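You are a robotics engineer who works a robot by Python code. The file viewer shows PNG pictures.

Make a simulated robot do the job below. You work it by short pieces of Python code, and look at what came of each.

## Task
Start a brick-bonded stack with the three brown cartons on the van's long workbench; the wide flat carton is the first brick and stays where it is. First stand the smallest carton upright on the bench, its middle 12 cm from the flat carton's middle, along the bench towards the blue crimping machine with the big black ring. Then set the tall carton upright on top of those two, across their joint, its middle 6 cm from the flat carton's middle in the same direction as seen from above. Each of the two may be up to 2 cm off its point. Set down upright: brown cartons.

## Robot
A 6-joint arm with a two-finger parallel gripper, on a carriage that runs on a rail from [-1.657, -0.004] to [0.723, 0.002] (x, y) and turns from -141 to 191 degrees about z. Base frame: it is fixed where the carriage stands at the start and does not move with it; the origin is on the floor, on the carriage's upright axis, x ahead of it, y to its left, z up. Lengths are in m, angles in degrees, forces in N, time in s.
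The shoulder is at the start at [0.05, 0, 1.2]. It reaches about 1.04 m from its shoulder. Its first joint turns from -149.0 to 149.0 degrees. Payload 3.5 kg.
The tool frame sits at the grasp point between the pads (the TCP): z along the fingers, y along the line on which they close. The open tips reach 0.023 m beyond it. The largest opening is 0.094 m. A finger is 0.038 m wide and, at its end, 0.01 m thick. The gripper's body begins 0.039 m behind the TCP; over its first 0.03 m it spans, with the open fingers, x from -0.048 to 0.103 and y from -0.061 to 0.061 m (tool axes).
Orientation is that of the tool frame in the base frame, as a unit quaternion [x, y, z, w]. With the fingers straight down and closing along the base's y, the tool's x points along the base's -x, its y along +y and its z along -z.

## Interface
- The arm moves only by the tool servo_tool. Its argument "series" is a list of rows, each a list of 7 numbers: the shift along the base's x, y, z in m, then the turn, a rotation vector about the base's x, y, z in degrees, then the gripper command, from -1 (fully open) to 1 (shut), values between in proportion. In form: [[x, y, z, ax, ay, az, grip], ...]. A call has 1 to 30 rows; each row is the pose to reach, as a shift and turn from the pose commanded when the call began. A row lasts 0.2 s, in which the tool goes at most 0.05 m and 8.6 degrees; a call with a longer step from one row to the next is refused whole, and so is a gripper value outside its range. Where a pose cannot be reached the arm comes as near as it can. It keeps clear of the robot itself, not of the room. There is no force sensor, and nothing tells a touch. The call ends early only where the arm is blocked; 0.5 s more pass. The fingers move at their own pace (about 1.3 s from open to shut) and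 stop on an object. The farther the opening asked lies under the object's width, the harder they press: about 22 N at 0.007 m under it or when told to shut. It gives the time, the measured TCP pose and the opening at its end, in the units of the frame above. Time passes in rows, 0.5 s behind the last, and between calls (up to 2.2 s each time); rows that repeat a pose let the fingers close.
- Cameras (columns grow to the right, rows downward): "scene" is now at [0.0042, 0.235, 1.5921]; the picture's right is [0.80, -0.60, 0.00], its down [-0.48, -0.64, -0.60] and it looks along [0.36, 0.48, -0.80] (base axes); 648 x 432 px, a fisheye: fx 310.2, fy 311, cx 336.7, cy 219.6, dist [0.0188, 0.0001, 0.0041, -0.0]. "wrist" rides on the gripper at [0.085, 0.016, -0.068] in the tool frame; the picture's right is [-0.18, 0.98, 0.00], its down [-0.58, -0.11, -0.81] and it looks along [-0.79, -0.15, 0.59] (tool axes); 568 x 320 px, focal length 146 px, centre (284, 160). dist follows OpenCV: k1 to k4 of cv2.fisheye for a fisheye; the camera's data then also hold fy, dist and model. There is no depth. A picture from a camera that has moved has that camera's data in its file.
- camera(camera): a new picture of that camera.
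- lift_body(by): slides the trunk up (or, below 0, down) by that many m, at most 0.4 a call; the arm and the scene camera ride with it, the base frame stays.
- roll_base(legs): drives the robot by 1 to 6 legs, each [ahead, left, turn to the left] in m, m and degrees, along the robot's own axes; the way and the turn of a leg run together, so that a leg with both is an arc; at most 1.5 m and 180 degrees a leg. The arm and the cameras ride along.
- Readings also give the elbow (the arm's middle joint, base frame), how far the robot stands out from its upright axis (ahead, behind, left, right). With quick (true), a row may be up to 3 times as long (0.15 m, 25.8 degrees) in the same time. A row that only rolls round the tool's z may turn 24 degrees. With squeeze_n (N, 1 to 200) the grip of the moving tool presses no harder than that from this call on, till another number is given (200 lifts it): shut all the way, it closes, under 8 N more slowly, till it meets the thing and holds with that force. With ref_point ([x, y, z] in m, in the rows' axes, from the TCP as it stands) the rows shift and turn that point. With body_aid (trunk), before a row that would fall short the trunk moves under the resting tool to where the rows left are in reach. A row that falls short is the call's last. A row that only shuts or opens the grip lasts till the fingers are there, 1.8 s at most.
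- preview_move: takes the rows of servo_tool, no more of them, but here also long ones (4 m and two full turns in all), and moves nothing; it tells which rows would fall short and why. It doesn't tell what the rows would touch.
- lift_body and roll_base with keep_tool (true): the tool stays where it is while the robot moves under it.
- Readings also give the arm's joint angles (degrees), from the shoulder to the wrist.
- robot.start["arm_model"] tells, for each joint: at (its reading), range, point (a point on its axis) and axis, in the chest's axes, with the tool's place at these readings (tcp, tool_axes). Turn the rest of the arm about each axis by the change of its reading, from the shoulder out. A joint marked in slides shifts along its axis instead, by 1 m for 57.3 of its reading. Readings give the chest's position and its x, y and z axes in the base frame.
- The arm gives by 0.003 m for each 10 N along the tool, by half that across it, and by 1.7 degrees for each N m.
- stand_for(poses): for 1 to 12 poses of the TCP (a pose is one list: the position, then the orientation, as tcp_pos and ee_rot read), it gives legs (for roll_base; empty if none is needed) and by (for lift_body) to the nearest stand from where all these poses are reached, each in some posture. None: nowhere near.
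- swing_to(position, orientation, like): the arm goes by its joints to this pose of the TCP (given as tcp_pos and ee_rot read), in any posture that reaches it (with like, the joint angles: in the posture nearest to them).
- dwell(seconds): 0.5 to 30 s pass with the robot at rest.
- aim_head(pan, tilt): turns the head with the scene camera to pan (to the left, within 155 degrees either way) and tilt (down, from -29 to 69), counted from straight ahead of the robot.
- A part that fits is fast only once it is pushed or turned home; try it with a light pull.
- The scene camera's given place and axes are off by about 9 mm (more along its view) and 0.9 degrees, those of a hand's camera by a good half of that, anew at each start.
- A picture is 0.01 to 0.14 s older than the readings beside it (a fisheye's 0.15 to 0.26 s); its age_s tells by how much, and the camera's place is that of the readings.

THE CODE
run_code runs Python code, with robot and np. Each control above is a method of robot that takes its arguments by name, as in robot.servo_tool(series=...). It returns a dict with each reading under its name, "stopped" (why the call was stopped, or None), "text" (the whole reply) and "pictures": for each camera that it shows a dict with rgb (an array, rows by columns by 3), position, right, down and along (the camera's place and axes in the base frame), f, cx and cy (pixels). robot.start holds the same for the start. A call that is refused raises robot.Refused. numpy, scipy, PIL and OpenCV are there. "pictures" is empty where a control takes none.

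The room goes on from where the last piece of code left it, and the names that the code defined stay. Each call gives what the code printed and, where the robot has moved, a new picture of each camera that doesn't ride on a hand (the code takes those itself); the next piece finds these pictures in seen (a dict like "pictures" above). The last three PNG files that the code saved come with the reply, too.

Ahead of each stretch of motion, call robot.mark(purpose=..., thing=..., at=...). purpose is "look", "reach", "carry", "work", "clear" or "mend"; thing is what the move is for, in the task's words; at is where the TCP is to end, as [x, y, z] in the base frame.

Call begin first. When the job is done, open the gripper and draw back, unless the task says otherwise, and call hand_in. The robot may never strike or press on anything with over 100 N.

Request:
begin()

```text
The code runs in /workdir/runs/start0.
t: 0.0
tcp_pos: [0.6312, -0.1696, 1.0277]
ee_rot: [0.0, 1.0, 0.0, 0.0]
finger_gap: 0.0937
joint angles: [16.2, 0.0, 5.9, 5.9, 0.0, -90.0, -16.2]
elbow: [0.535, -0.1419, 1.2009]
trunk travel left (down, up): [-0.725, 0.245]
robot x, y, heading: [-0.0003, -0.0014, 0.1]
stands out: [0.934, 1.867, 0.305, 0.23]
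chest position: [-0.0005, 0.0012, 1.1999]
chest axes: [[1.0, 0.0, 0.0], [0.0, 1.0, 0.0], [0.0, 0.0, 1.0]]
head pan, tilt: [52.9, 53.3]
at 0 s; pictures: scene
```

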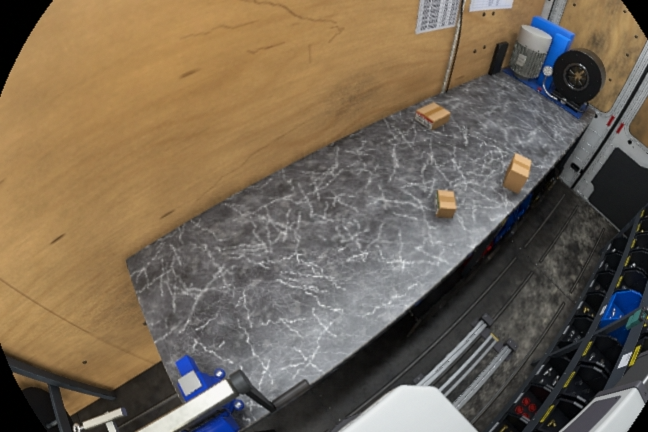

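```python
import pprint
from PIL import Image
s=robot.start
for k,v in s.items():
    if k!='pictures': print(k, ':', v)
for k,p in s['pictures'].items():
    print(k,{a:b for a,b in p.items() if a!='rgb'})
im=Image.fromarray(s['pictures']['scene']['rgb'])
im.resize((1296,864),Image.LANCZOS).save('a.png')
im.crop((390,80,570,240)).resize((1080,960),Image.LANCZOS).save('b.png')
r=robot.camera(camera='wrist')
print(r['text'])
p=r['pictures']['wrist'];print({a:b for a,b in p.items() if a!='rgb'})
Image.fromarray(p['rgb']).resize((1136,640)).save('c.png')
```

```text
stopped : None
text : t: 0.0
tcp_pos: [0.6312, -0.1696, 1.0277]
ee_rot: [0.0, 1.0, 0.0, 0.0]
finger_gap: 0.0937
joint angles: [16.2, 0.0, 5.9, 5.9, 0.0, -90.0, -16.2]
elbow: [0.535, -0.1419, 1.2009]
trunk travel left (down, up): [-0.725, 0.245]
robot x, y, heading: [-0.0003, -0.0014, 0.1]
stands out: [0.934, 1.867, 0.305, 0.23]
chest position: [-0.0005, 0.0012, 1.1999]
chest axes: [[1.0, 0.0, 0.0], [0.0, 1.0, 0.0], [0.0, 0.0, 1.0]]
head pan, tilt: [52.9, 53.3]
t : 0.0
tcp_pos : [0.6312, -0.1696, 1.0277]
ee_rot : [0.0, 1.0, 0.0, 0.0]
finger_gap : 0.0937
joint angles : [16.2, 0.0, 5.9, 5.9, 0.0, -90.0, -16.2]
elbow : [0.535, -0.1419, 1.2009]
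trunk travel left (down, up) : [-0.725, 0.245]
robot x, y, heading : [-0.0003, -0.0014, 0.1]
stands out : [0.934, 1.867, 0.305, 0.23]
chest position : [-0.0005, 0.0012, 1.1999]
chest axes : [[1.0, 0.0, 0.0], [0.0, 1.0, 0.0], [0.0, 0.0, 1.0]]
head pan, tilt : [52.9, 53.3]
arm_model : {'at': [16.25, 0.0, 5.89, 5.89, 0.0, -89.99, -16.25], 'range': [[-147.0, 147.0], [0.0, 0.0], [0.0, 14.0], [0.0, 14.0], [-164.0, 164.0], [-115.0, 115.0], [-172.0, 172.0]], 'point': [[0.05, 0.0, -0.11], [0.05, 0.0, 0.0], [0.4175, -0.1071, 0.0], [0.5353, -0.1414, 0.0], [0.5353, -0.1414, 0.0], [0.6313, -0.1694, 0.0], [0.6313, -0.1694, -0.065]], 'axis': [[0.0, 0.0, -1.0], [0.0, 0.0, 0.0], [0.9601, -0.2798, 0.0], [0.9601, -0.2798, 0.0], [0.9601, -0.2798, 0.0], [-0.2798, -0.9601, 0.0001], [0.0001, -0.0001, -1.0]], 'slides': [False, False, True, True, False, False, False], 'tcp': [0.6313, -0.1694, -0.172], 'tool_axes': [[-1.0, 0.0, -0.0001], [0.0, 1.0, -0.0001], [0.0001, -0.0001, -1.0]]}
scene {'position': array([0.0042, 0.235 , 1.5921]), 'right': array([ 0.7979, -0.6028,  0.    ]), 'down': array([-0.4831, -0.6396, -0.598 ]), 'along': array([ 0.3604,  0.4771, -0.8015]), 'f': 310.2, 'cx': 336.7, 'cy': 219.6, 'fy': 311.0, 'dist': array([ 0.0188,  0.0001,  0.0041, -0.    ]), 'model': 'fisheye', 'age_s': 0.257}
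wrist {'position': array([ 0.5471, -0.1519,  1.0957]), 'right': array([0.1844, 0.9828, 0.001 ]), 'down': array([ 0.5805, -0.1098,  0.8068]), 'along': array([ 0.7931, -0.1482, -0.5908]), 'f': 146.5, 'cx': 284.0, 'cy': 160.0, 'age_s': 0.042}
taken
{'position': array([ 0.5471, -0.1519,  1.0957]), 'right': array([0.1844, 0.9828, 0.001 ]), 'down': array([ 0.5805, -0.1098,  0.8068]), 'along': array([ 0.7931, -0.1482, -0.5908]), 'f': 146.5, 'cx': 284.0, 'cy': 160.0, 'age_s': 0.042}
at 0 s; pictures: a.png, b.png, c.png
```

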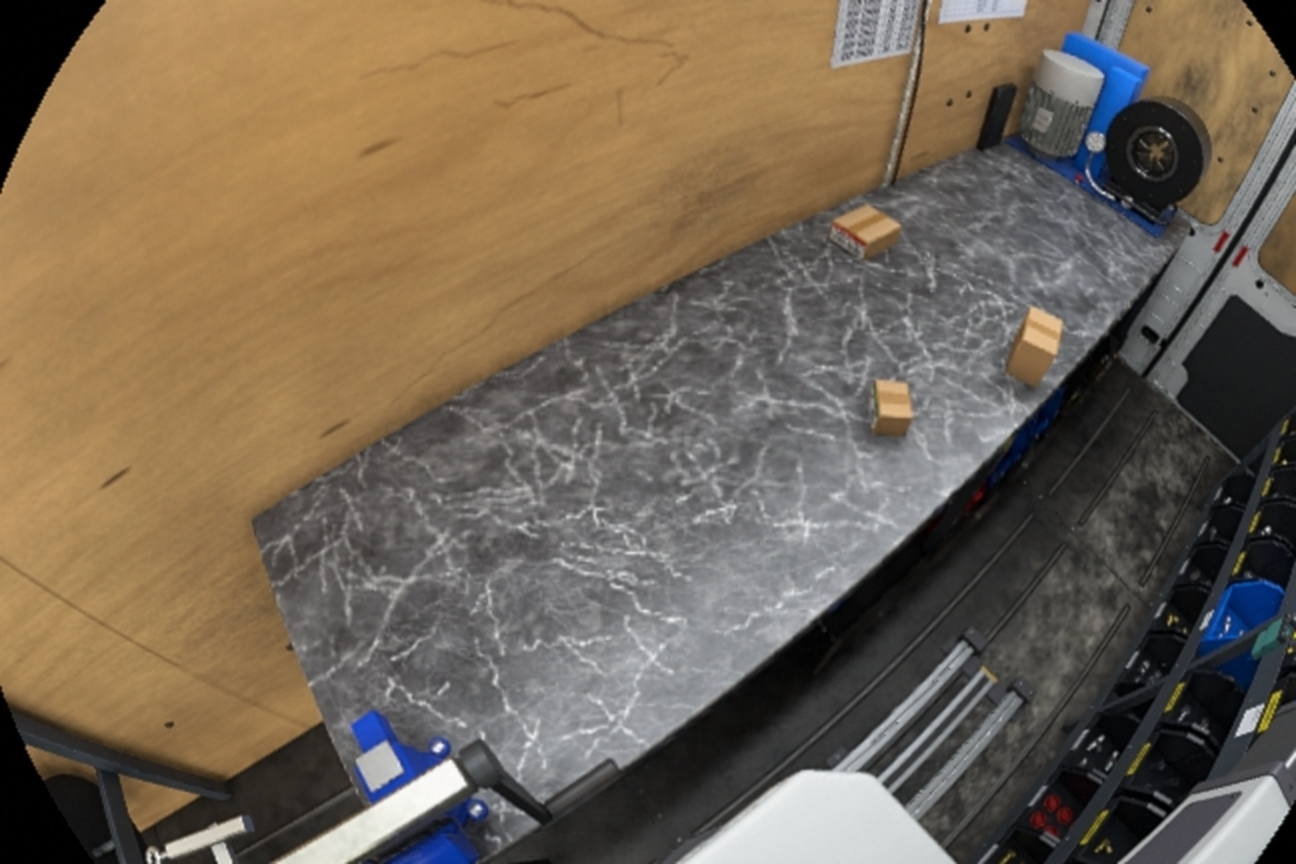

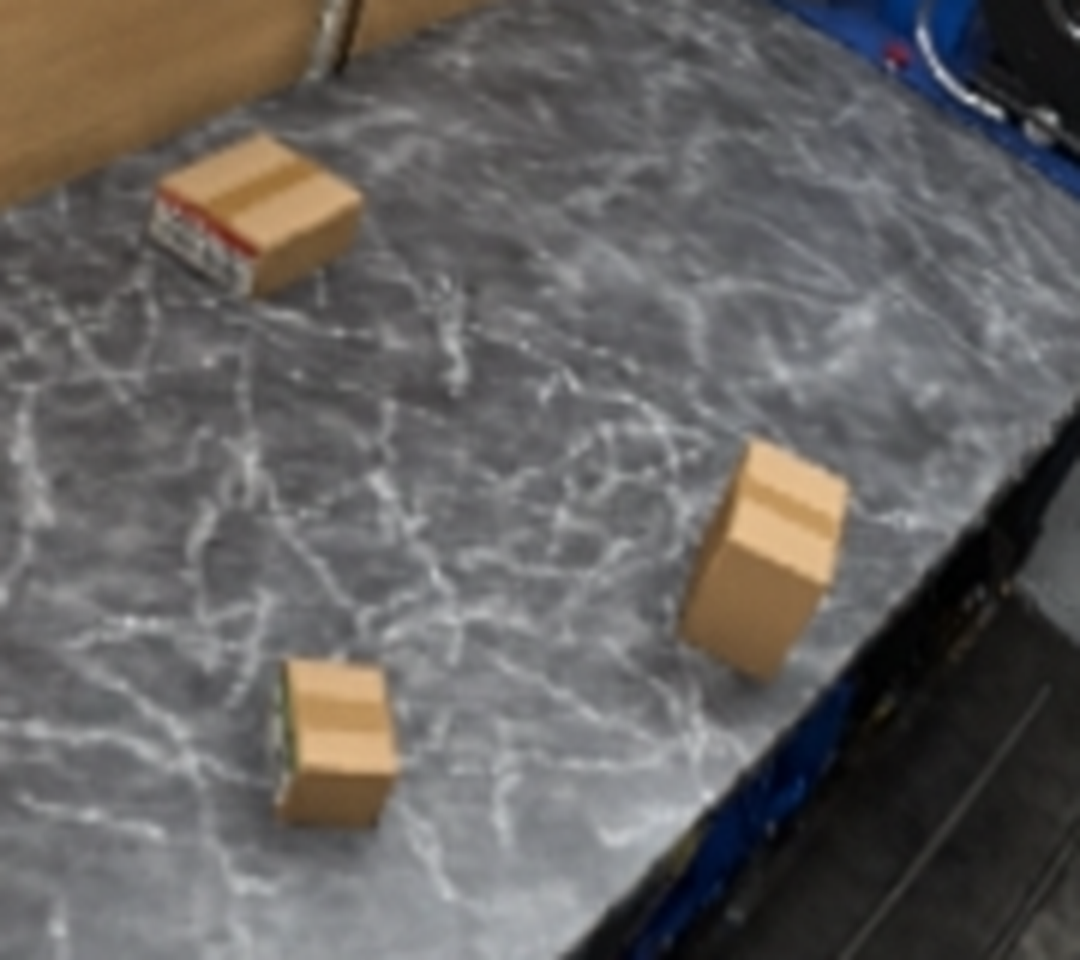

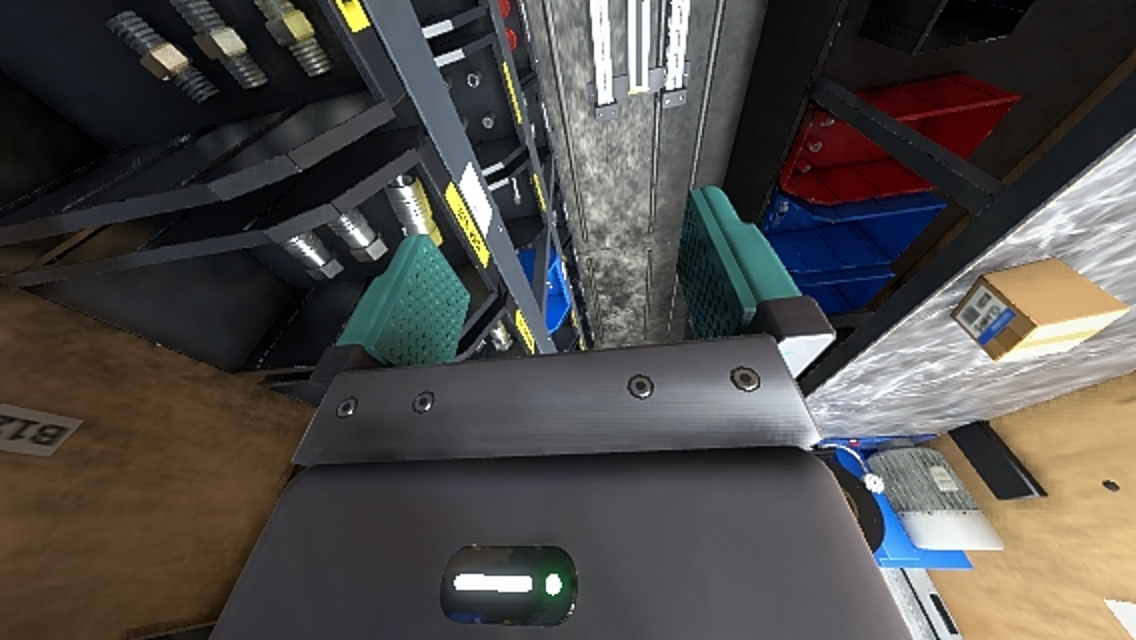

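```python
import cv2
from scipy.spatial.transform import Rotation as Rot
from scipy.optimize import least_squares
np.set_printoptions(precision=4,suppress=True)
def ray(p,u,v):
    if p.get('model')=='fisheye':
        x=(u-p['cx'])/p['f']; y=(v-p['cy'])/p['fy']; rd=np.hypot(x,y); th=rd; k=p['dist']
        for i in range(20): th=rd/(1+k[0]*th**2+k[1]*th**4+k[2]*th**6+k[3]*th**8)
        d=np.array([x/rd*np.sin(th),y/rd*np.sin(th),np.cos(th)])
    else:
        d=np.array([(u-p['cx'])/p['f'],(v-p['cy'])/p['f'],1.]); d/=np.linalg.norm(d)
    return d[0]*p['right']+d[1]*p['down']+d[2]*p['along']
def proj(p,X):
    X=np.atleast_2d(X)-p['position']
    x=X@p['right'];y=X@p['down'];z=X@p['along']
    if p.get('model')=='fisheye':
        r=np.hypot(x,y);th=np.arctan2(r,z);k=p['dist']
        rd=th*(1+k[0]*th**2+k[1]*th**4+k[2]*th**6+k[3]*th**8)
        return np.c_[p['cx']+p['f']*rd*x/r,p['cy']+p['fy']*rd*y/r]
    return np.c_[p['cx']+p['f']*x/z,p['cy']+p['f']*y/z]
def onz(p,u,v,z):
    d=ray(p,u,v); return p['position']+d*(z-p['position'][2])/d[2]
def tri(obs):
    A=np.zeros((3,3));b=np.zeros(3)
    for p,u,v in obs:
        d=ray(p,u,v);M=np.eye(3)-np.outer(d,d);A+=M;b+=M@p['position']
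    X=np.linalg.solve(A,b)
    return X,[ (proj(p,X)[0]-[u,v]).round(1) for p,u,v in obs]
def crop(p,x0,y0,x1,y1,s,name):
    Image.fromarray(p['rgb']).crop((x0,y0,x1,y1)).resize(((x1-x0)*s,(y1-y0)*s),Image.BICUBIC).save(name)
S0=robot.start['pictures']['scene']; W0=p
crop(S0,495,145,545,200,16,'a.png')
crop(W0,468,120,568,190,10,'b.png')
S0b=robot.camera(camera='scene')['pictures']['scene']
print(np.abs(S0b['rgb'].astype(int)-S0['rgb']).mean())
```

```text
0.7913773148148148
at 0 s; pictures: a.png, b.png
```

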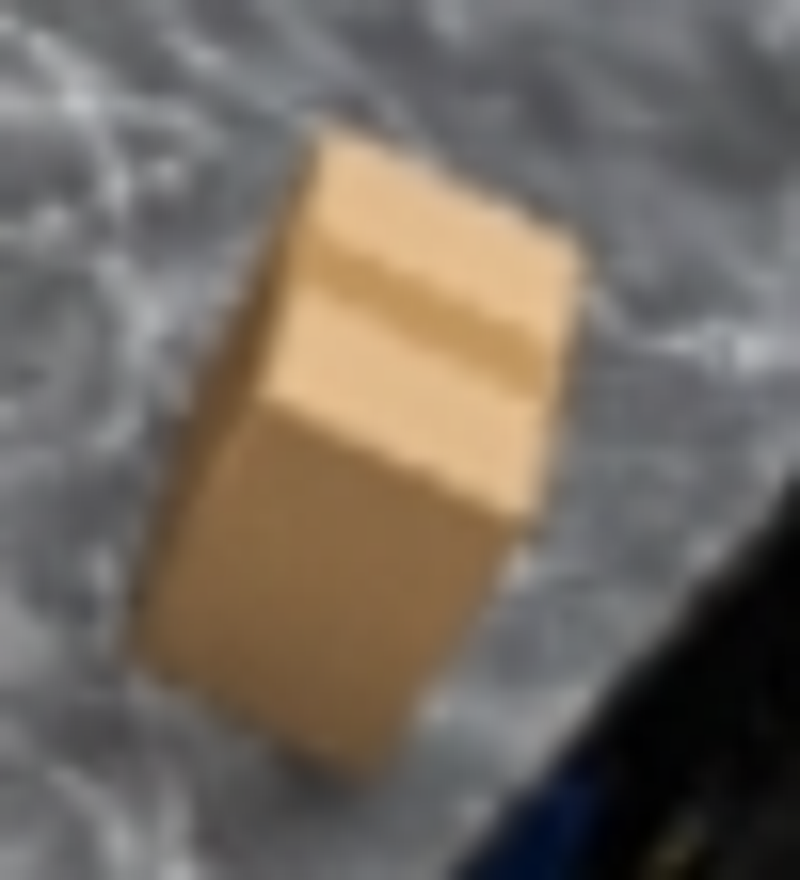

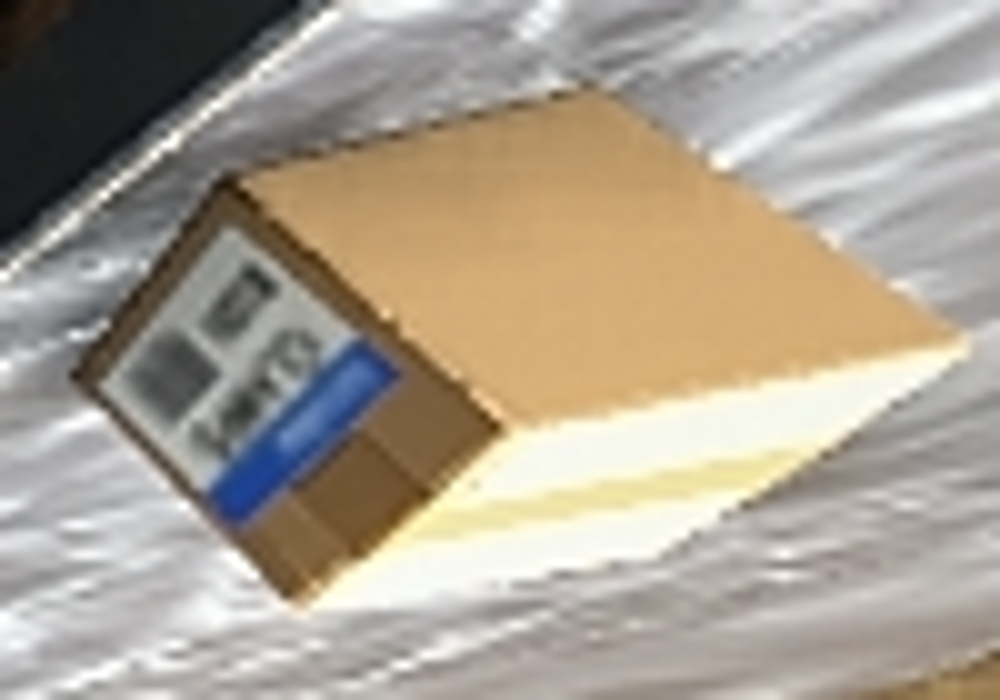

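```python
sc={'A':(322,120),'B':(590,245),'C':(530,522),'D':(266,398),'Dp':(133,650),'Cp':(375,790)}
wr={'C':(505,432),'B':(298,608),'D':(972,342),'A':(660,555),'Cp':(230,176),'Bp':(72,378),'Dp':(593,85)}
sc={k:(495+v[0]/16,145+v[1]/16) for k,v in sc.items()}
wr={k:(468+v[0]/10,120+v[1]/10) for k,v in wr.items()}
for k in sc: print(k,tri([(S0,*sc[k]),(W0,*wr[k])]))
crop(S0,425,180,470,225,20,'a.png')
crop(S0,408,92,458,137,20,'b.png')
```

```text
A (array([1.0498, 0.4891, 0.8929]), [array([-2.2,  2.4]), array([-0.1,  4.5])])
B (array([1.0735, 0.4206, 0.8932]), [array([-2.7,  2.7]), array([-0.2,  4.9])])
C (array([0.9694, 0.3821, 0.8913]), [array([-2.4,  2.7]), array([-0.1,  5.2])])
D (array([0.9405, 0.4445, 0.8935]), [array([-2.3,  2.8]), array([-0. ,  5.7])])
Dp (array([0.9416, 0.4433, 0.8065]), [array([-2.4,  3.2]), array([0.2, 5.7])])
Cp (array([0.963 , 0.3786, 0.8054]), [array([-2.2,  2.8]), array([0.2, 4.7])])
at 0 s; pictures: a.png, b.png
```

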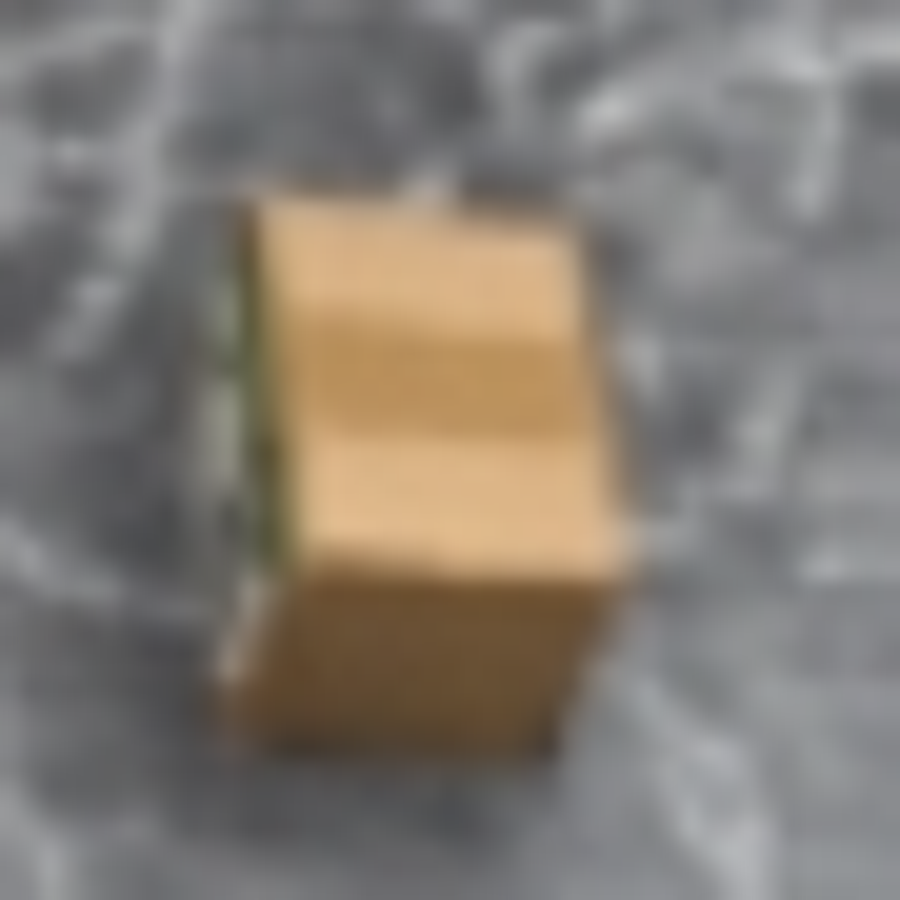

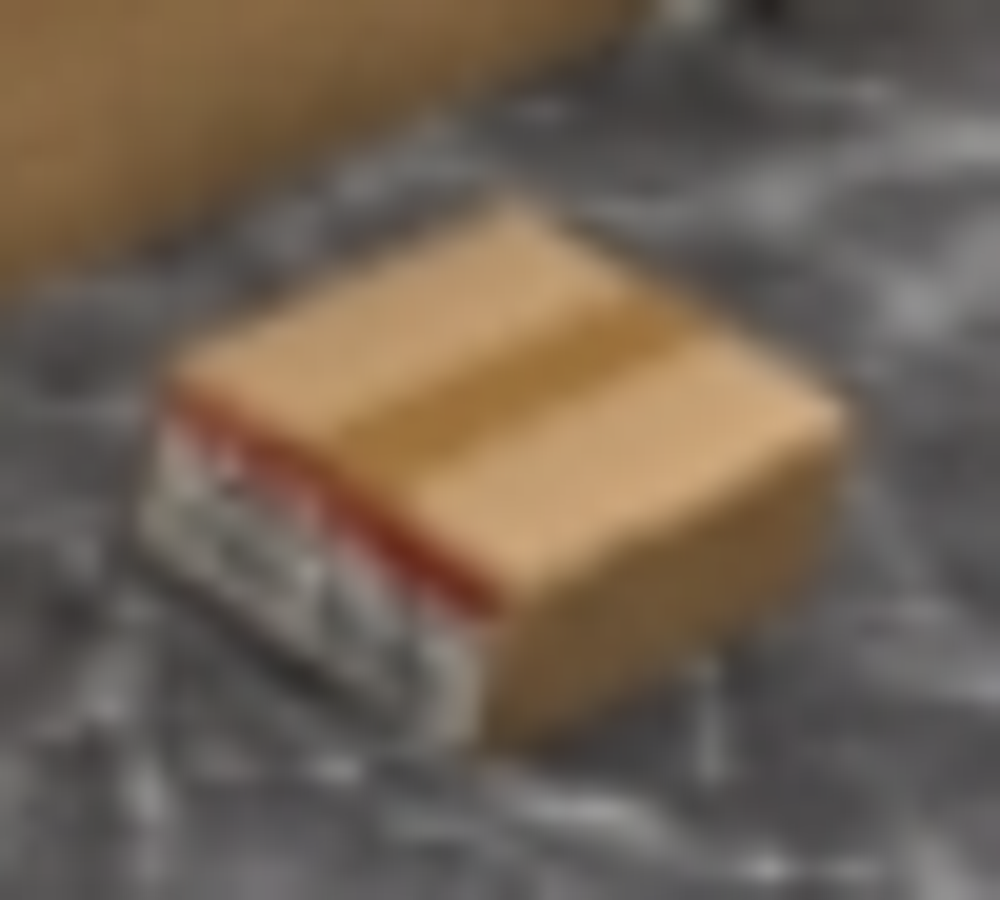

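```python
def corners(b,zb):
    x,y,yaw,L,Wd,H=b;c,s=np.cos(np.radians(yaw)),np.sin(np.radians(yaw));o={}
    for k,(a,bb) in {'A':(1,1),'B':(1,-1),'C':(-1,-1),'D':(-1,1)}.items():
        P=np.array([x+a*L/2*c-bb*Wd/2*s,y+a*L/2*s+bb*Wd/2*c,zb+H]);o[k]=P;o[k+'p']=P-[0,0,H]
    return o
sm={'A':(255,195),'B':(578,215),'C':(632,580),'D':(305,562),'Dp':(222,745),'Cp':(555,765)}
sm={k:(425+v[0]/20,180+v[1]/20) for k,v in sm.items()}
fl={'A':(520,195),'B':(858,415),'C':(515,600),'D':(162,378),'Dp':(135,540),'Cp':(485,765),'Bp':(825,570)}
fl={k:(408+v[0]/20,92+v[1]/20) for k,v in fl.items()}
for zb in (0.80,0.82):
  for n,o in (('tall',sc),('small',sm),('flat',fl)):
    f=lambda b:np.concatenate([proj(S0,corners(b,zb)[k])[0]-o[k] for k in o])
    r=least_squares(f,[0.9,0.6,20,.1,.07,.06]);print(zb,n,r.x,np.abs(r.fun).max())
for u,v in [(253,520),(560,340),(830,210),(1000,145),(1185,228),(1060,385),(950,495),(800,635),(620,770),(320,715)]:
    print((u,v),onz(S0,u/2,v/2,0.80))
```

```text
0.8 tall [ 1.038   0.4362 20.701   0.1185  0.0714  0.089 ] 0.575536607088452
0.8 small [ 0.6781  0.5252 47.3492  0.0788  0.0573  0.0493] 0.3625591344931536
0.8 flat [1.0508 0.8973 2.2528 0.1343 0.1023 0.0447] 0.4973609934775993
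0.82 tall [ 1.0119  0.4312 20.701   0.1155  0.0696  0.0868] 0.5755365380326225
0.82 small [ 0.661   0.5178 47.3492  0.0768  0.0559  0.0481] 0.3625591252208835
0.82 flat [1.0244 0.8806 2.2528 0.1309 0.0997 0.0436] 0.4973609896653812
(253, 520) [-0.3081  0.9988  0.8   ]
(560, 340) [0.3307 1.0147 0.8   ]
(830, 210) [1.0751 1.0272 0.8   ]
(1000, 145) [1.9384 1.0189 0.8   ]
(1185, 228) [2.2108 0.3843 0.8   ]
(1060, 385) [1.0486 0.3532 0.8   ]
(950, 495) [0.6449 0.3531 0.8   ]
(800, 635) [0.299  0.3442 0.8   ]
(620, 770) [0.0053 0.3446 0.8   ]
(320, 715) [-0.3093  0.6232  0.8   ]
at 0 s; pictures: none, as the robot has not moved
```

```python
def toolR(az,t,flip):
    # lean by t towards azimuth az; flip: camera (tool +x) on the upper/outer side
    a=np.radians(az);t=np.radians(t);h=np.array([np.cos(a),np.sin(a),0])
    z=h*np.sin(t)+np.array([0,0,-np.cos(t)]); x=h*np.cos(t)+np.array([0,0,np.sin(t)])
    if not flip:x=-x
    return np.c_[x,np.cross(z,x),z]
def pose(P,R): return [float(v) for v in P]+[float(v) for v in Rot.from_matrix(R).as_quat()]
for name,P,az in (('small',[1.17,0.885,0.84],90),('tall',[1.08,0.897,0.91],0)):
  for t in (0,20,30,35,40,45):
    try:
        r=robot.stand_for(poses=[pose(P,toolR(az,t,True))]);print(name,t,r['text'])
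    except Exception as e: print(name,t,e)
print(robot.preview_move(series=[[0,0,-0.05,0,0,0,-1],[0,0,-0.2,0,0,0,-1]])['text'])
print(robot.preview_move(series=[[0.2,0.17,0,0,0,0,-1],[0.28,0.17,0,0,0,0,-1],[0.3,0.17,0,0,0,0,-1],[0.31,0.17,0,0,0,0,-1],[0.33,0.17,0,0,0,0,-1]])['text'])
print(robot.preview_move(series=[[-0.1,0.17,0,0,0,0,-1],[-0.17,0.17,0,0,0,0,-1],[-0.18,0.17,0,0,0,0,-1],[-0.2,0.17,0,0,0,0,-1]])['text'])
```

```text
small 0 legs: None
by: None
small 20 legs: None
by: None
small 30 legs: None
by: None
small 35 legs: None
by: None
small 40 legs: None
by: None
small 45 legs: None
by: None
tall 0 legs: None
by: None
tall 20 legs: None
by: None
tall 30 legs: None
by: None
tall 35 legs: None
by: None
tall 40 legs: None
by: None
tall 45 legs: None
by: None
would fall short: row 1, 2 (row 1: the arm can't take that pose from this posture; short by 0.049 m and 0.0 degrees; the last pose is in reach with the trunk moved by -0.2 m; with body_aid the robot looks for a place from which the rows are in reach)
would fall short: row 3, 4, 5 (row 3: joint 2, 3 at its end (1 is at the shoulder); short by 0.009 m and 0.0 degrees; no clear posture reaches the last pose from here; with body_aid the robot looks for a place from which the rows are in reach)
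would fall short: row 3, 4 (row 3: joint 2, 3 at its end (1 is at the shoulder); short by 0.007 m and 0.0 degrees; no clear posture reaches the last pose from here; with body_aid the robot looks for a place from which the rows are in reach)
at 0 s; pictures: scene
```

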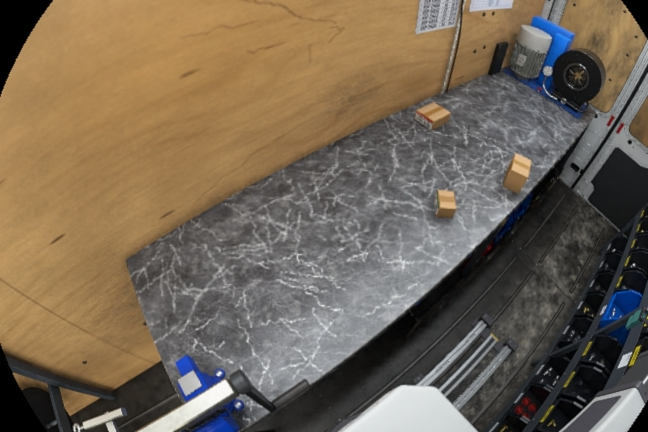

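```python
for P,az,t in (([0.678,0.525,0.84],0,0),([1.04,0.436,0.88],0,0),([1.0,0.8,0.85],0,0),([1.05,0.8,0.85],0,0),([1.1,0.8,0.85],0,0),([1.1,0.85,0.85],90,30),([1.1,0.85,0.85],90,45),([1.17,0.885,0.85],90,60),([1.17,0.885,0.85],63,45),([0.7,0.85,0.85],90,0),([0.7,0.9,0.85],90,0)):
  for fl_ in (False,True):
    r=robot.stand_for(poses=[pose(P,toolR(az,t,fl_))]);print(P,az,t,fl_,r['text'].replace('\n',' '))
```

```text
[0.678, 0.525, 0.84] 0 0 False legs: None by: None
[0.678, 0.525, 0.84] 0 0 True legs: None by: None
[1.04, 0.436, 0.88] 0 0 False legs: None by: None
[1.04, 0.436, 0.88] 0 0 True legs: None by: None
[1.0, 0.8, 0.85] 0 0 False legs: None by: None
[1.0, 0.8, 0.85] 0 0 True legs: None by: None
[1.05, 0.8, 0.85] 0 0 False legs: None by: None
[1.05, 0.8, 0.85] 0 0 True legs: None by: None
[1.1, 0.8, 0.85] 0 0 False legs: None by: None
[1.1, 0.8, 0.85] 0 0 True legs: None by: None
[1.1, 0.85, 0.85] 90 30 False legs: [[0.7206, 0.0019, 0.0], [0.0, 0.0, 30.0]] by: -0.2
[1.1, 0.85, 0.85] 90 30 True legs: [[0.7206, 0.0019, 0.0], [0.0, 0.0, 30.0]] by: -0.2
[1.1, 0.85, 0.85] 90 45 False legs: None by: None
[1.1, 0.85, 0.85] 90 45 True legs: None by: None
[1.17, 0.885, 0.85] 90 60 False legs: None by: None
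[1.17, 0.885, 0.85] 90 60 True legs: None by: None
[1.17, 0.885, 0.85] 63 45 False legs: None by: None
[1.17, 0.885, 0.85] 63 45 True legs: None by: None
[0.7, 0.85, 0.85] 90 0 False legs: None by: None
[0.7, 0.85, 0.85] 90 0 True legs: None by: None
[0.7, 0.9, 0.85] 90 0 False legs: None by: None
[0.7, 0.9, 0.85] 90 0 True legs: None by: None
at 0 s; pictures: scene
```

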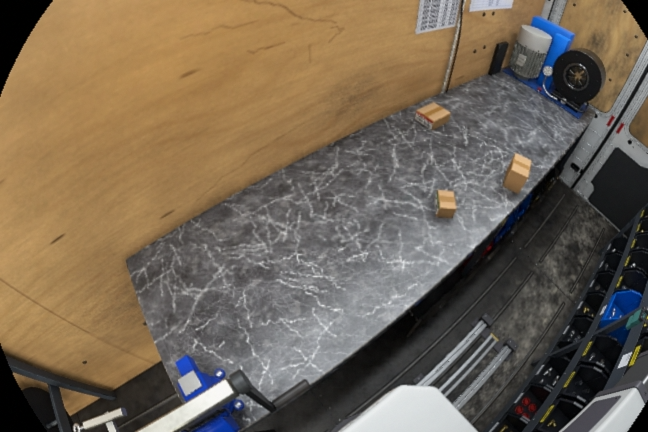

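```python
for d in (0.88,0.90,0.91,0.917):
  for az in (65,90):
    P=[0.72+d*np.cos(np.radians(az)),d*np.sin(np.radians(az)),0.828]
    r=robot.stand_for(poses=[pose(P,toolR(az,0,False))]);print(d,az,r['text'].replace('\n',' '))
for u,v in [(1240,460),(1130,610),(950,850),(975,635),(1020,685)]:
    print((u,v),onz(S0,u/2,v/2,0.0))
for u,v in [(800,772),(870,772),(700,835),(940,850)]:
    print((u,v),onz(S0,u/2,v/2,1.2),onz(S0,u/2,v/2,1.1))
crop(S0,300,200,648,432,4,'a.png')
```

```text
0.88 65 legs: None by: None
0.88 90 legs: None by: None
0.9 65 legs: None by: None
0.9 90 legs: None by: None
0.91 65 legs: None by: None
0.91 90 legs: None by: None
0.917 65 legs: None by: None
0.917 90 legs: None by: None
(1240, 460) [ 2.5767 -0.3579  0.    ]
(1130, 610) [ 1.4724 -0.2341  0.    ]
(950, 850) [ 0.5026 -0.2467  0.    ]
(975, 635) [0.9864 0.1144 0.    ]
(1020, 685) [ 0.9781 -0.0849  0.    ]
(800, 772) [0.09   0.2206 1.2   ] [0.1119 0.2169 1.1   ]
(870, 772) [0.1232 0.1908 1.2   ] [0.1535 0.1795 1.1   ]
(700, 835) [0.0188 0.2285 1.2   ] [0.0226 0.2268 1.1   ]
(940, 850) [0.1223 0.1213 1.2   ] [0.1524 0.0923 1.1   ]
at 0 s; pictures: scene, a.png
```

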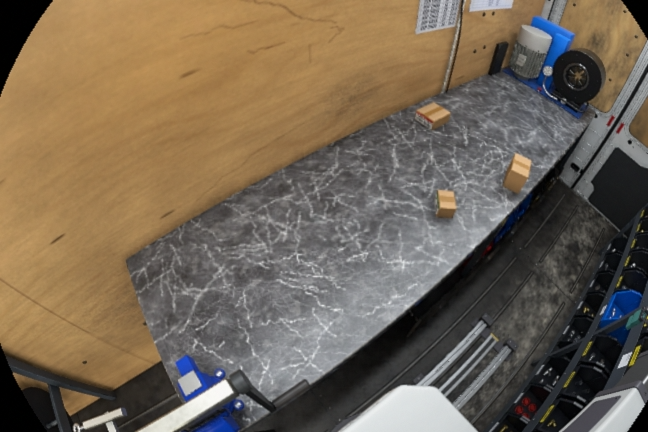

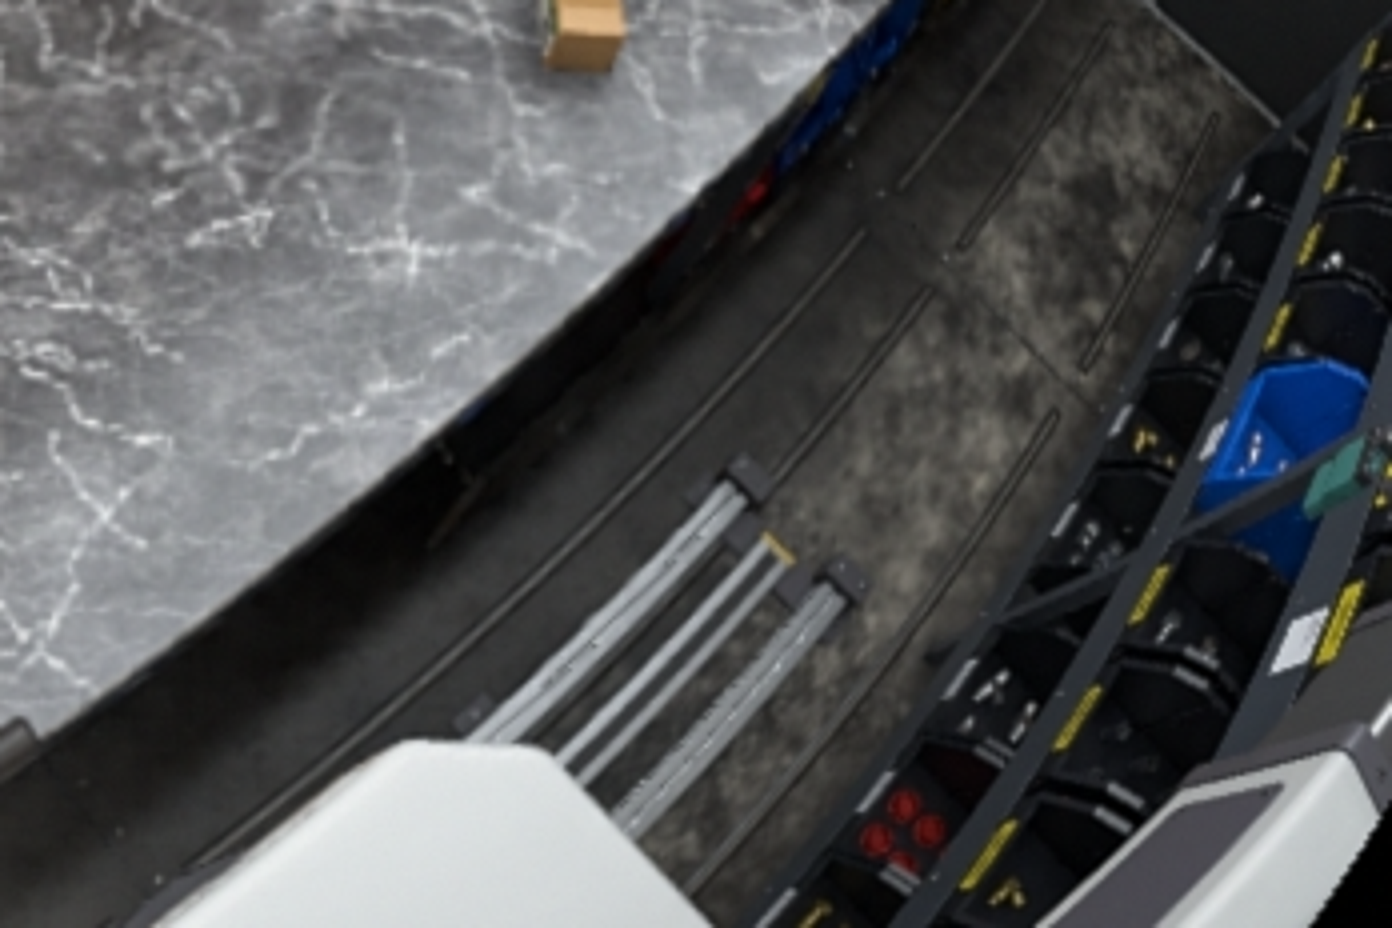

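```python
robot.mark(purpose='look',thing='clearance between the robot and the shelves',at=[0.6312,-0.1696,1.0277])
r=robot.aim_head(pan=-85,tilt=55);print(r['text'])
S1=robot.camera(camera='scene')['pictures']['scene'];print({a:b for a,b in S1.items() if a!='rgb'})
crop(S1,0,0,648,432,2,'a.png')
```

```text
t: 2.6
tcp_pos: [0.6312, -0.1696, 1.0277]
ee_rot: [0.0, 1.0, 0.0, 0.0]
finger_gap: 0.0937
joint angles: [16.2, 0.0, 5.9, 5.9, 0.0, -90.0, -16.2]
elbow: [0.535, -0.1419, 1.2009]
trunk travel left (down, up): [-0.725, 0.245]
robot x, y, heading: [-0.0003, -0.0014, 0.1]
stands out: [0.934, 1.867, 0.22, 0.23]
chest position: [-0.0005, 0.0012, 1.1999]
chest axes: [[1.0, 0.0, 0.0], [0.0, 1.0, 0.0], [0.0, 0.0, 1.0]]
head pan, tilt: [-84.9, 55.1]
{'position': array([-0.0379,  0.091 ,  1.5895]), 'right': array([-0.9961, -0.0886,  0.    ]), 'down': array([-0.0726,  0.8168, -0.5723]), 'along': array([ 0.0507, -0.5701, -0.82  ]), 'f': 310.2, 'cx': 336.7, 'cy': 219.6, 'fy': 311.0, 'dist': array([ 0.0188,  0.0001,  0.0041, -0.    ]), 'model': 'fisheye', 'age_s': 0.231}
at 3 s; pictures: scene, a.png
```

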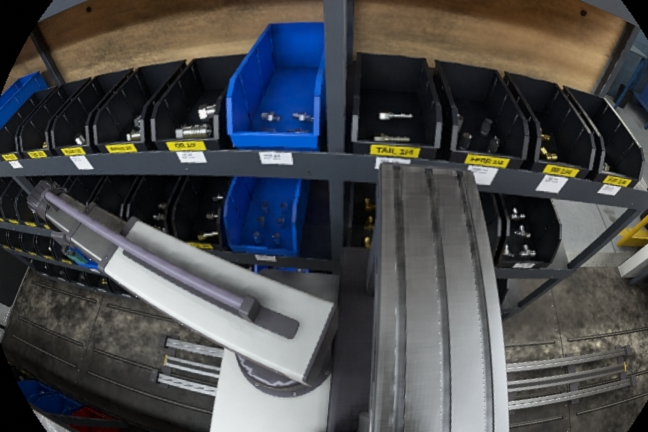

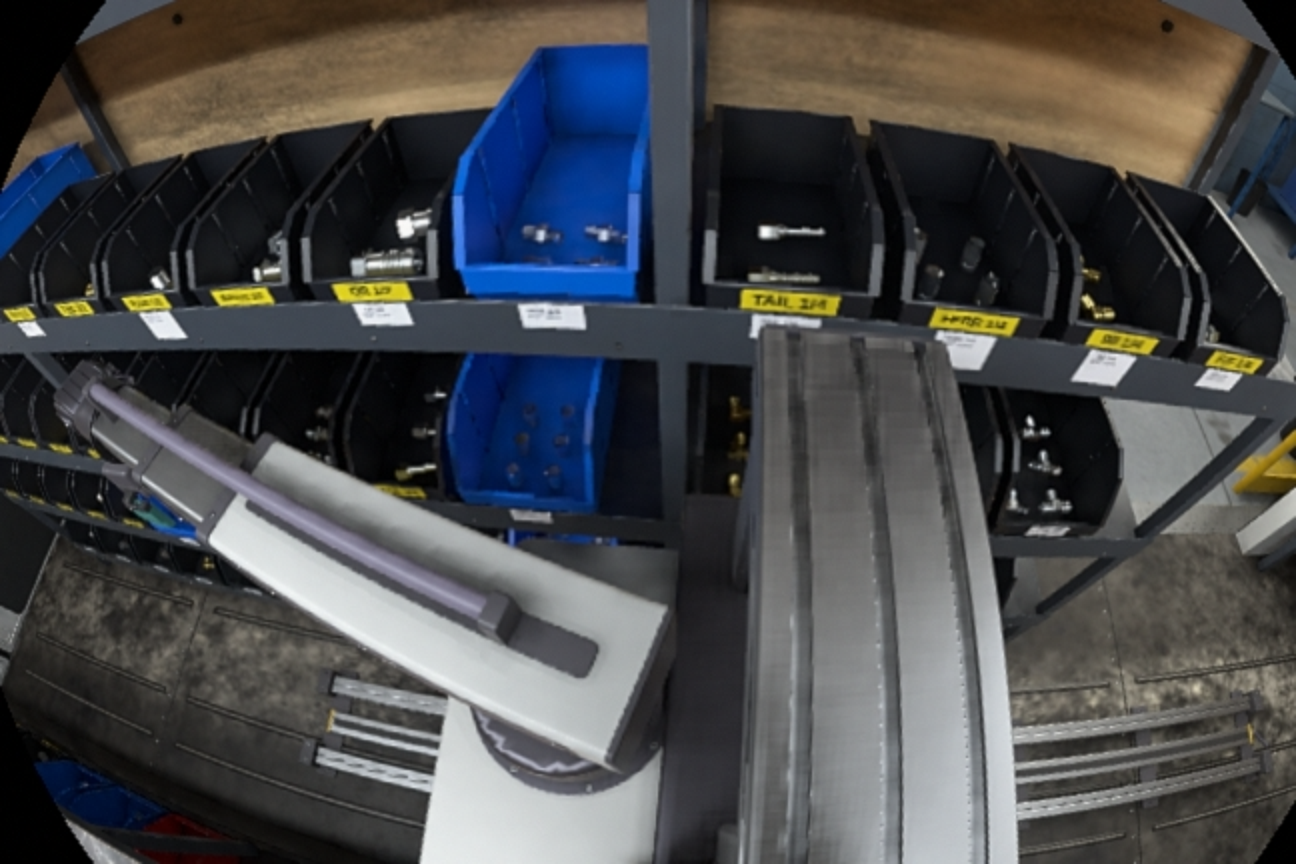

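```python
rad=[]
for z in (1.45,1.35,1.3):
    c=[onz(S1,u/2,v/2,z) for u,v in ((762,327),(945,343),(1015,860))]
    rad.append(max(np.hypot(*q[:2]) for q in c));print(z,c,rad[-1])
if rad[1]<0.31:
    robot.mark(purpose='reach',thing='smallest carton',at=[0.42,0.50,1.028])
    r=robot.aim_head(pan=-12.1,tilt=53.3)
    r=robot.roll_base(legs=[[0,0,65]]);print(r['text'])
    S2=robot.camera(camera='scene')['pictures']['scene'];print({a:b for a,b in S2.items() if a!='rgb'})
    W2=robot.camera(camera='wrist')['pictures']['wrist']
    crop(S2,0,0,648,432,2,'a.png');crop(W2,0,0,568,320,2,'b.png')
```

```text
1.45 [array([-0.0536, -0.052 ,  1.45  ]), array([-0.1159, -0.0528,  1.45  ]), array([-0.1156,  0.1014,  1.45  ])] 0.15375983861479972
1.35 [array([-0.0649, -0.1545,  1.35  ]), array([-0.1718, -0.1559,  1.35  ]), array([-0.1713,  0.1088,  1.35  ])] 0.2320120991354948
1.3 [array([-0.0706, -0.2057,  1.3   ]), array([-0.1998, -0.2074,  1.3   ]), array([-0.1992,  0.1125,  1.3   ])] 0.28800757672797805
t: 7.5
tcp_pos: [0.4225, 0.499, 1.0281]
ee_rot: [-0.535, 0.845, -0.001, -0.001]
finger_gap: 0.0937
joint angles: [16.2, 0.0, 5.9, 5.9, -0.1, -90.0, -16.2]
elbow: [0.3542, 0.4262, 1.2004]
trunk travel left (down, up): [-0.725, 0.245]
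robot x, y, heading: [0.0005, -0.002, 64.9]
stands out: [0.679, 0.912, 1.738, 0.895]
chest position: [-0.0006, 0.0012, 1.1999]
chest axes: [[0.4275, 0.904, 0.0], [-0.904, 0.4275, -0.0001], [-0.0001, 0.0, 1.0]]
head pan, tilt: [-12.0, 53.4]
{'position': array([-0.1236,  0.0967,  1.5919]), 'right': array([ 0.795 , -0.6066,  0.0001]), 'down': array([-0.4869, -0.6382, -0.5964]), 'along': array([ 0.3618,  0.4741, -0.8027]), 'f': 310.2, 'cx': 336.7, 'cy': 219.6, 'fy': 311.0, 'dist': array([ 0.0188,  0.0001,  0.0041, -0.    ]), 'model': 'fisheye', 'age_s': 0.241}
at 8 s; pictures: scene, a.png, b.png
```

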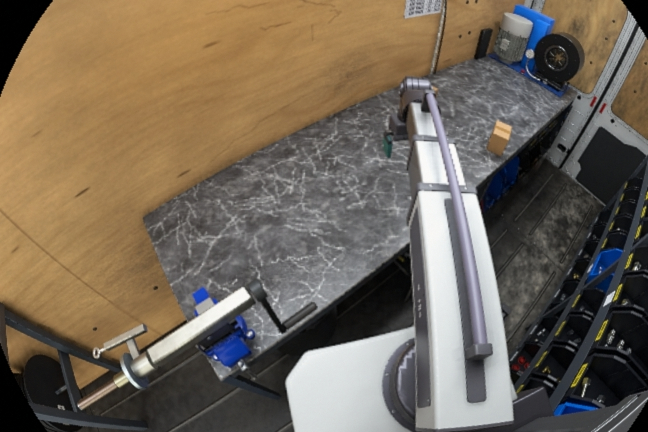

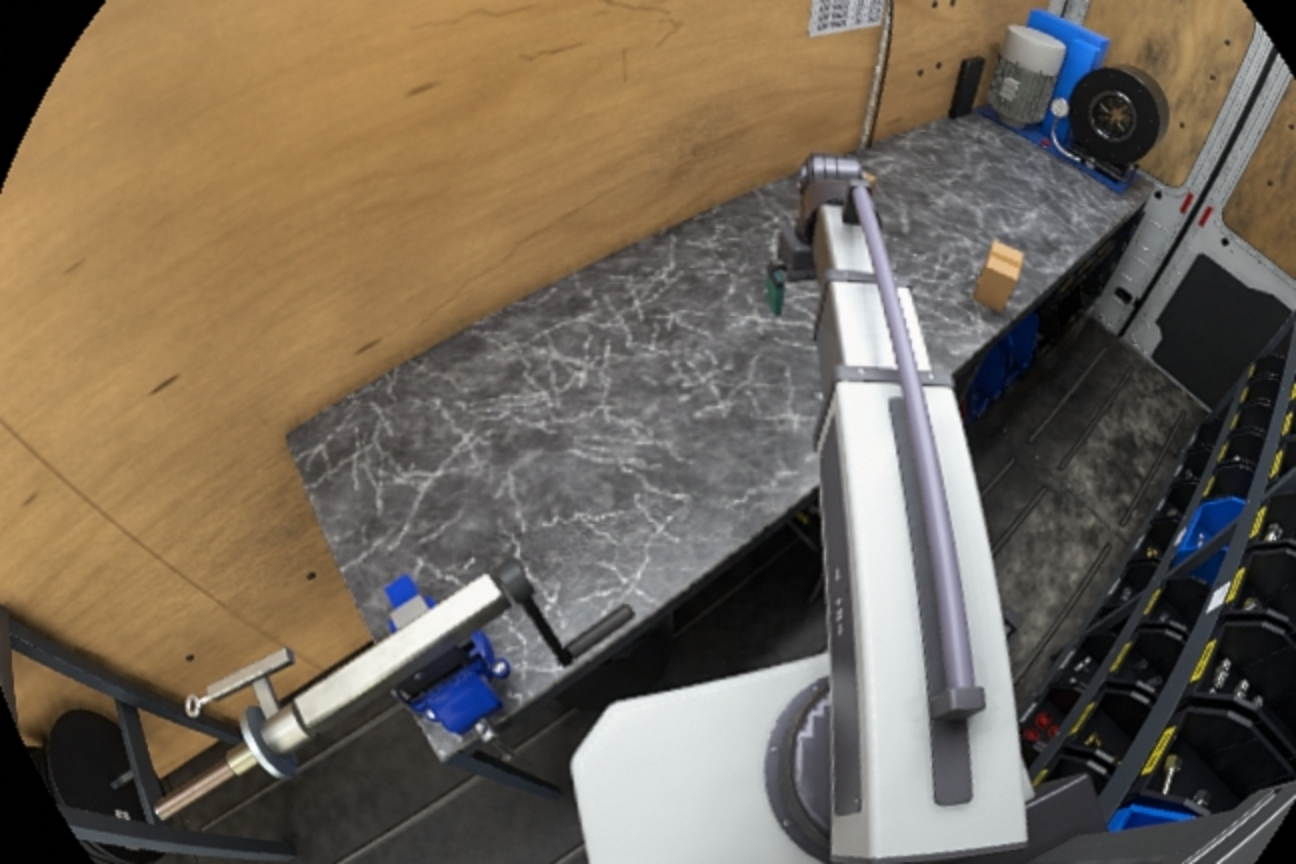

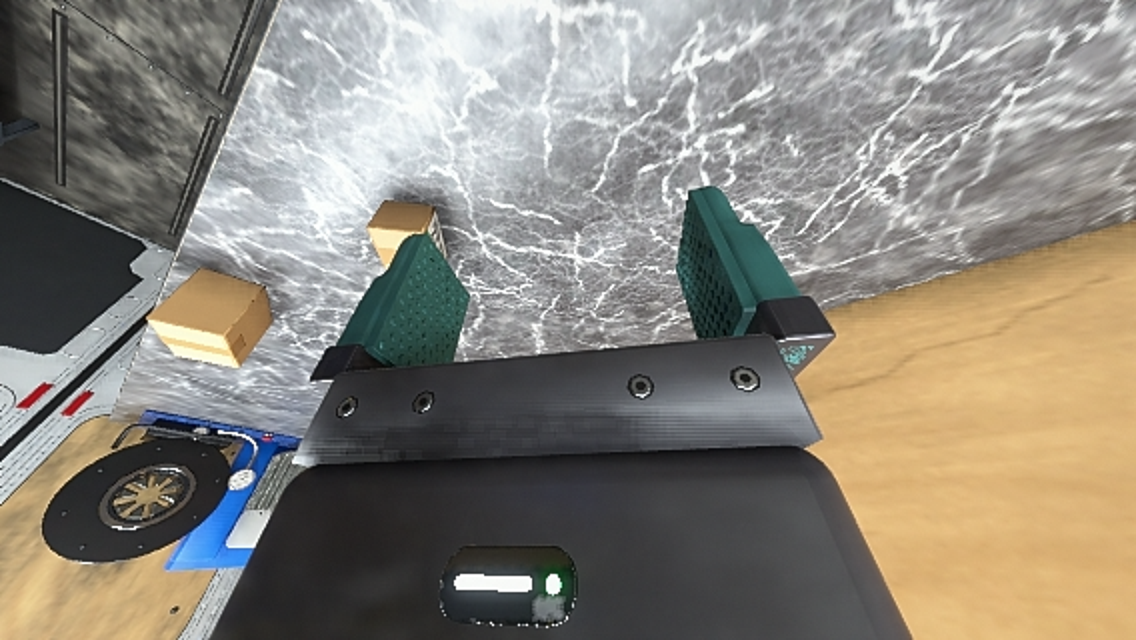

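```python
def ortho(p,z,x0,x1,y0,y1,res=0.002):
    xs=np.arange(x0,x1,res);ys=np.arange(y1,y0,-res);X,Y=np.meshgrid(xs,ys)
    P=np.c_[X.ravel(),Y.ravel(),np.full(X.size,z)]
    uv=proj(p,P)-0.5
    if p.get('model')!='fisheye': uv[((P-p['position'])@p['along'])<0.01]=-10
    return cv2.remap(p['rgb'],uv[:,0].reshape(X.shape).astype('f4'),uv[:,1].reshape(X.shape).astype('f4'),cv2.INTER_CUBIC)
ims=[ortho(p,0.80,-0.35,1.35,0.3,1.05) for p in (S0,S2,W2,W0)]
Image.fromarray(np.vstack([np.hstack(ims[:2]),np.hstack(ims[2:])])).save('a.png')
crop(W2,66,125,146,190,12,'b.png')
crop(W2,175,92,235,142,16,'c.png')
```

```text
at 8 s; pictures: a.png, b.png, c.png
```

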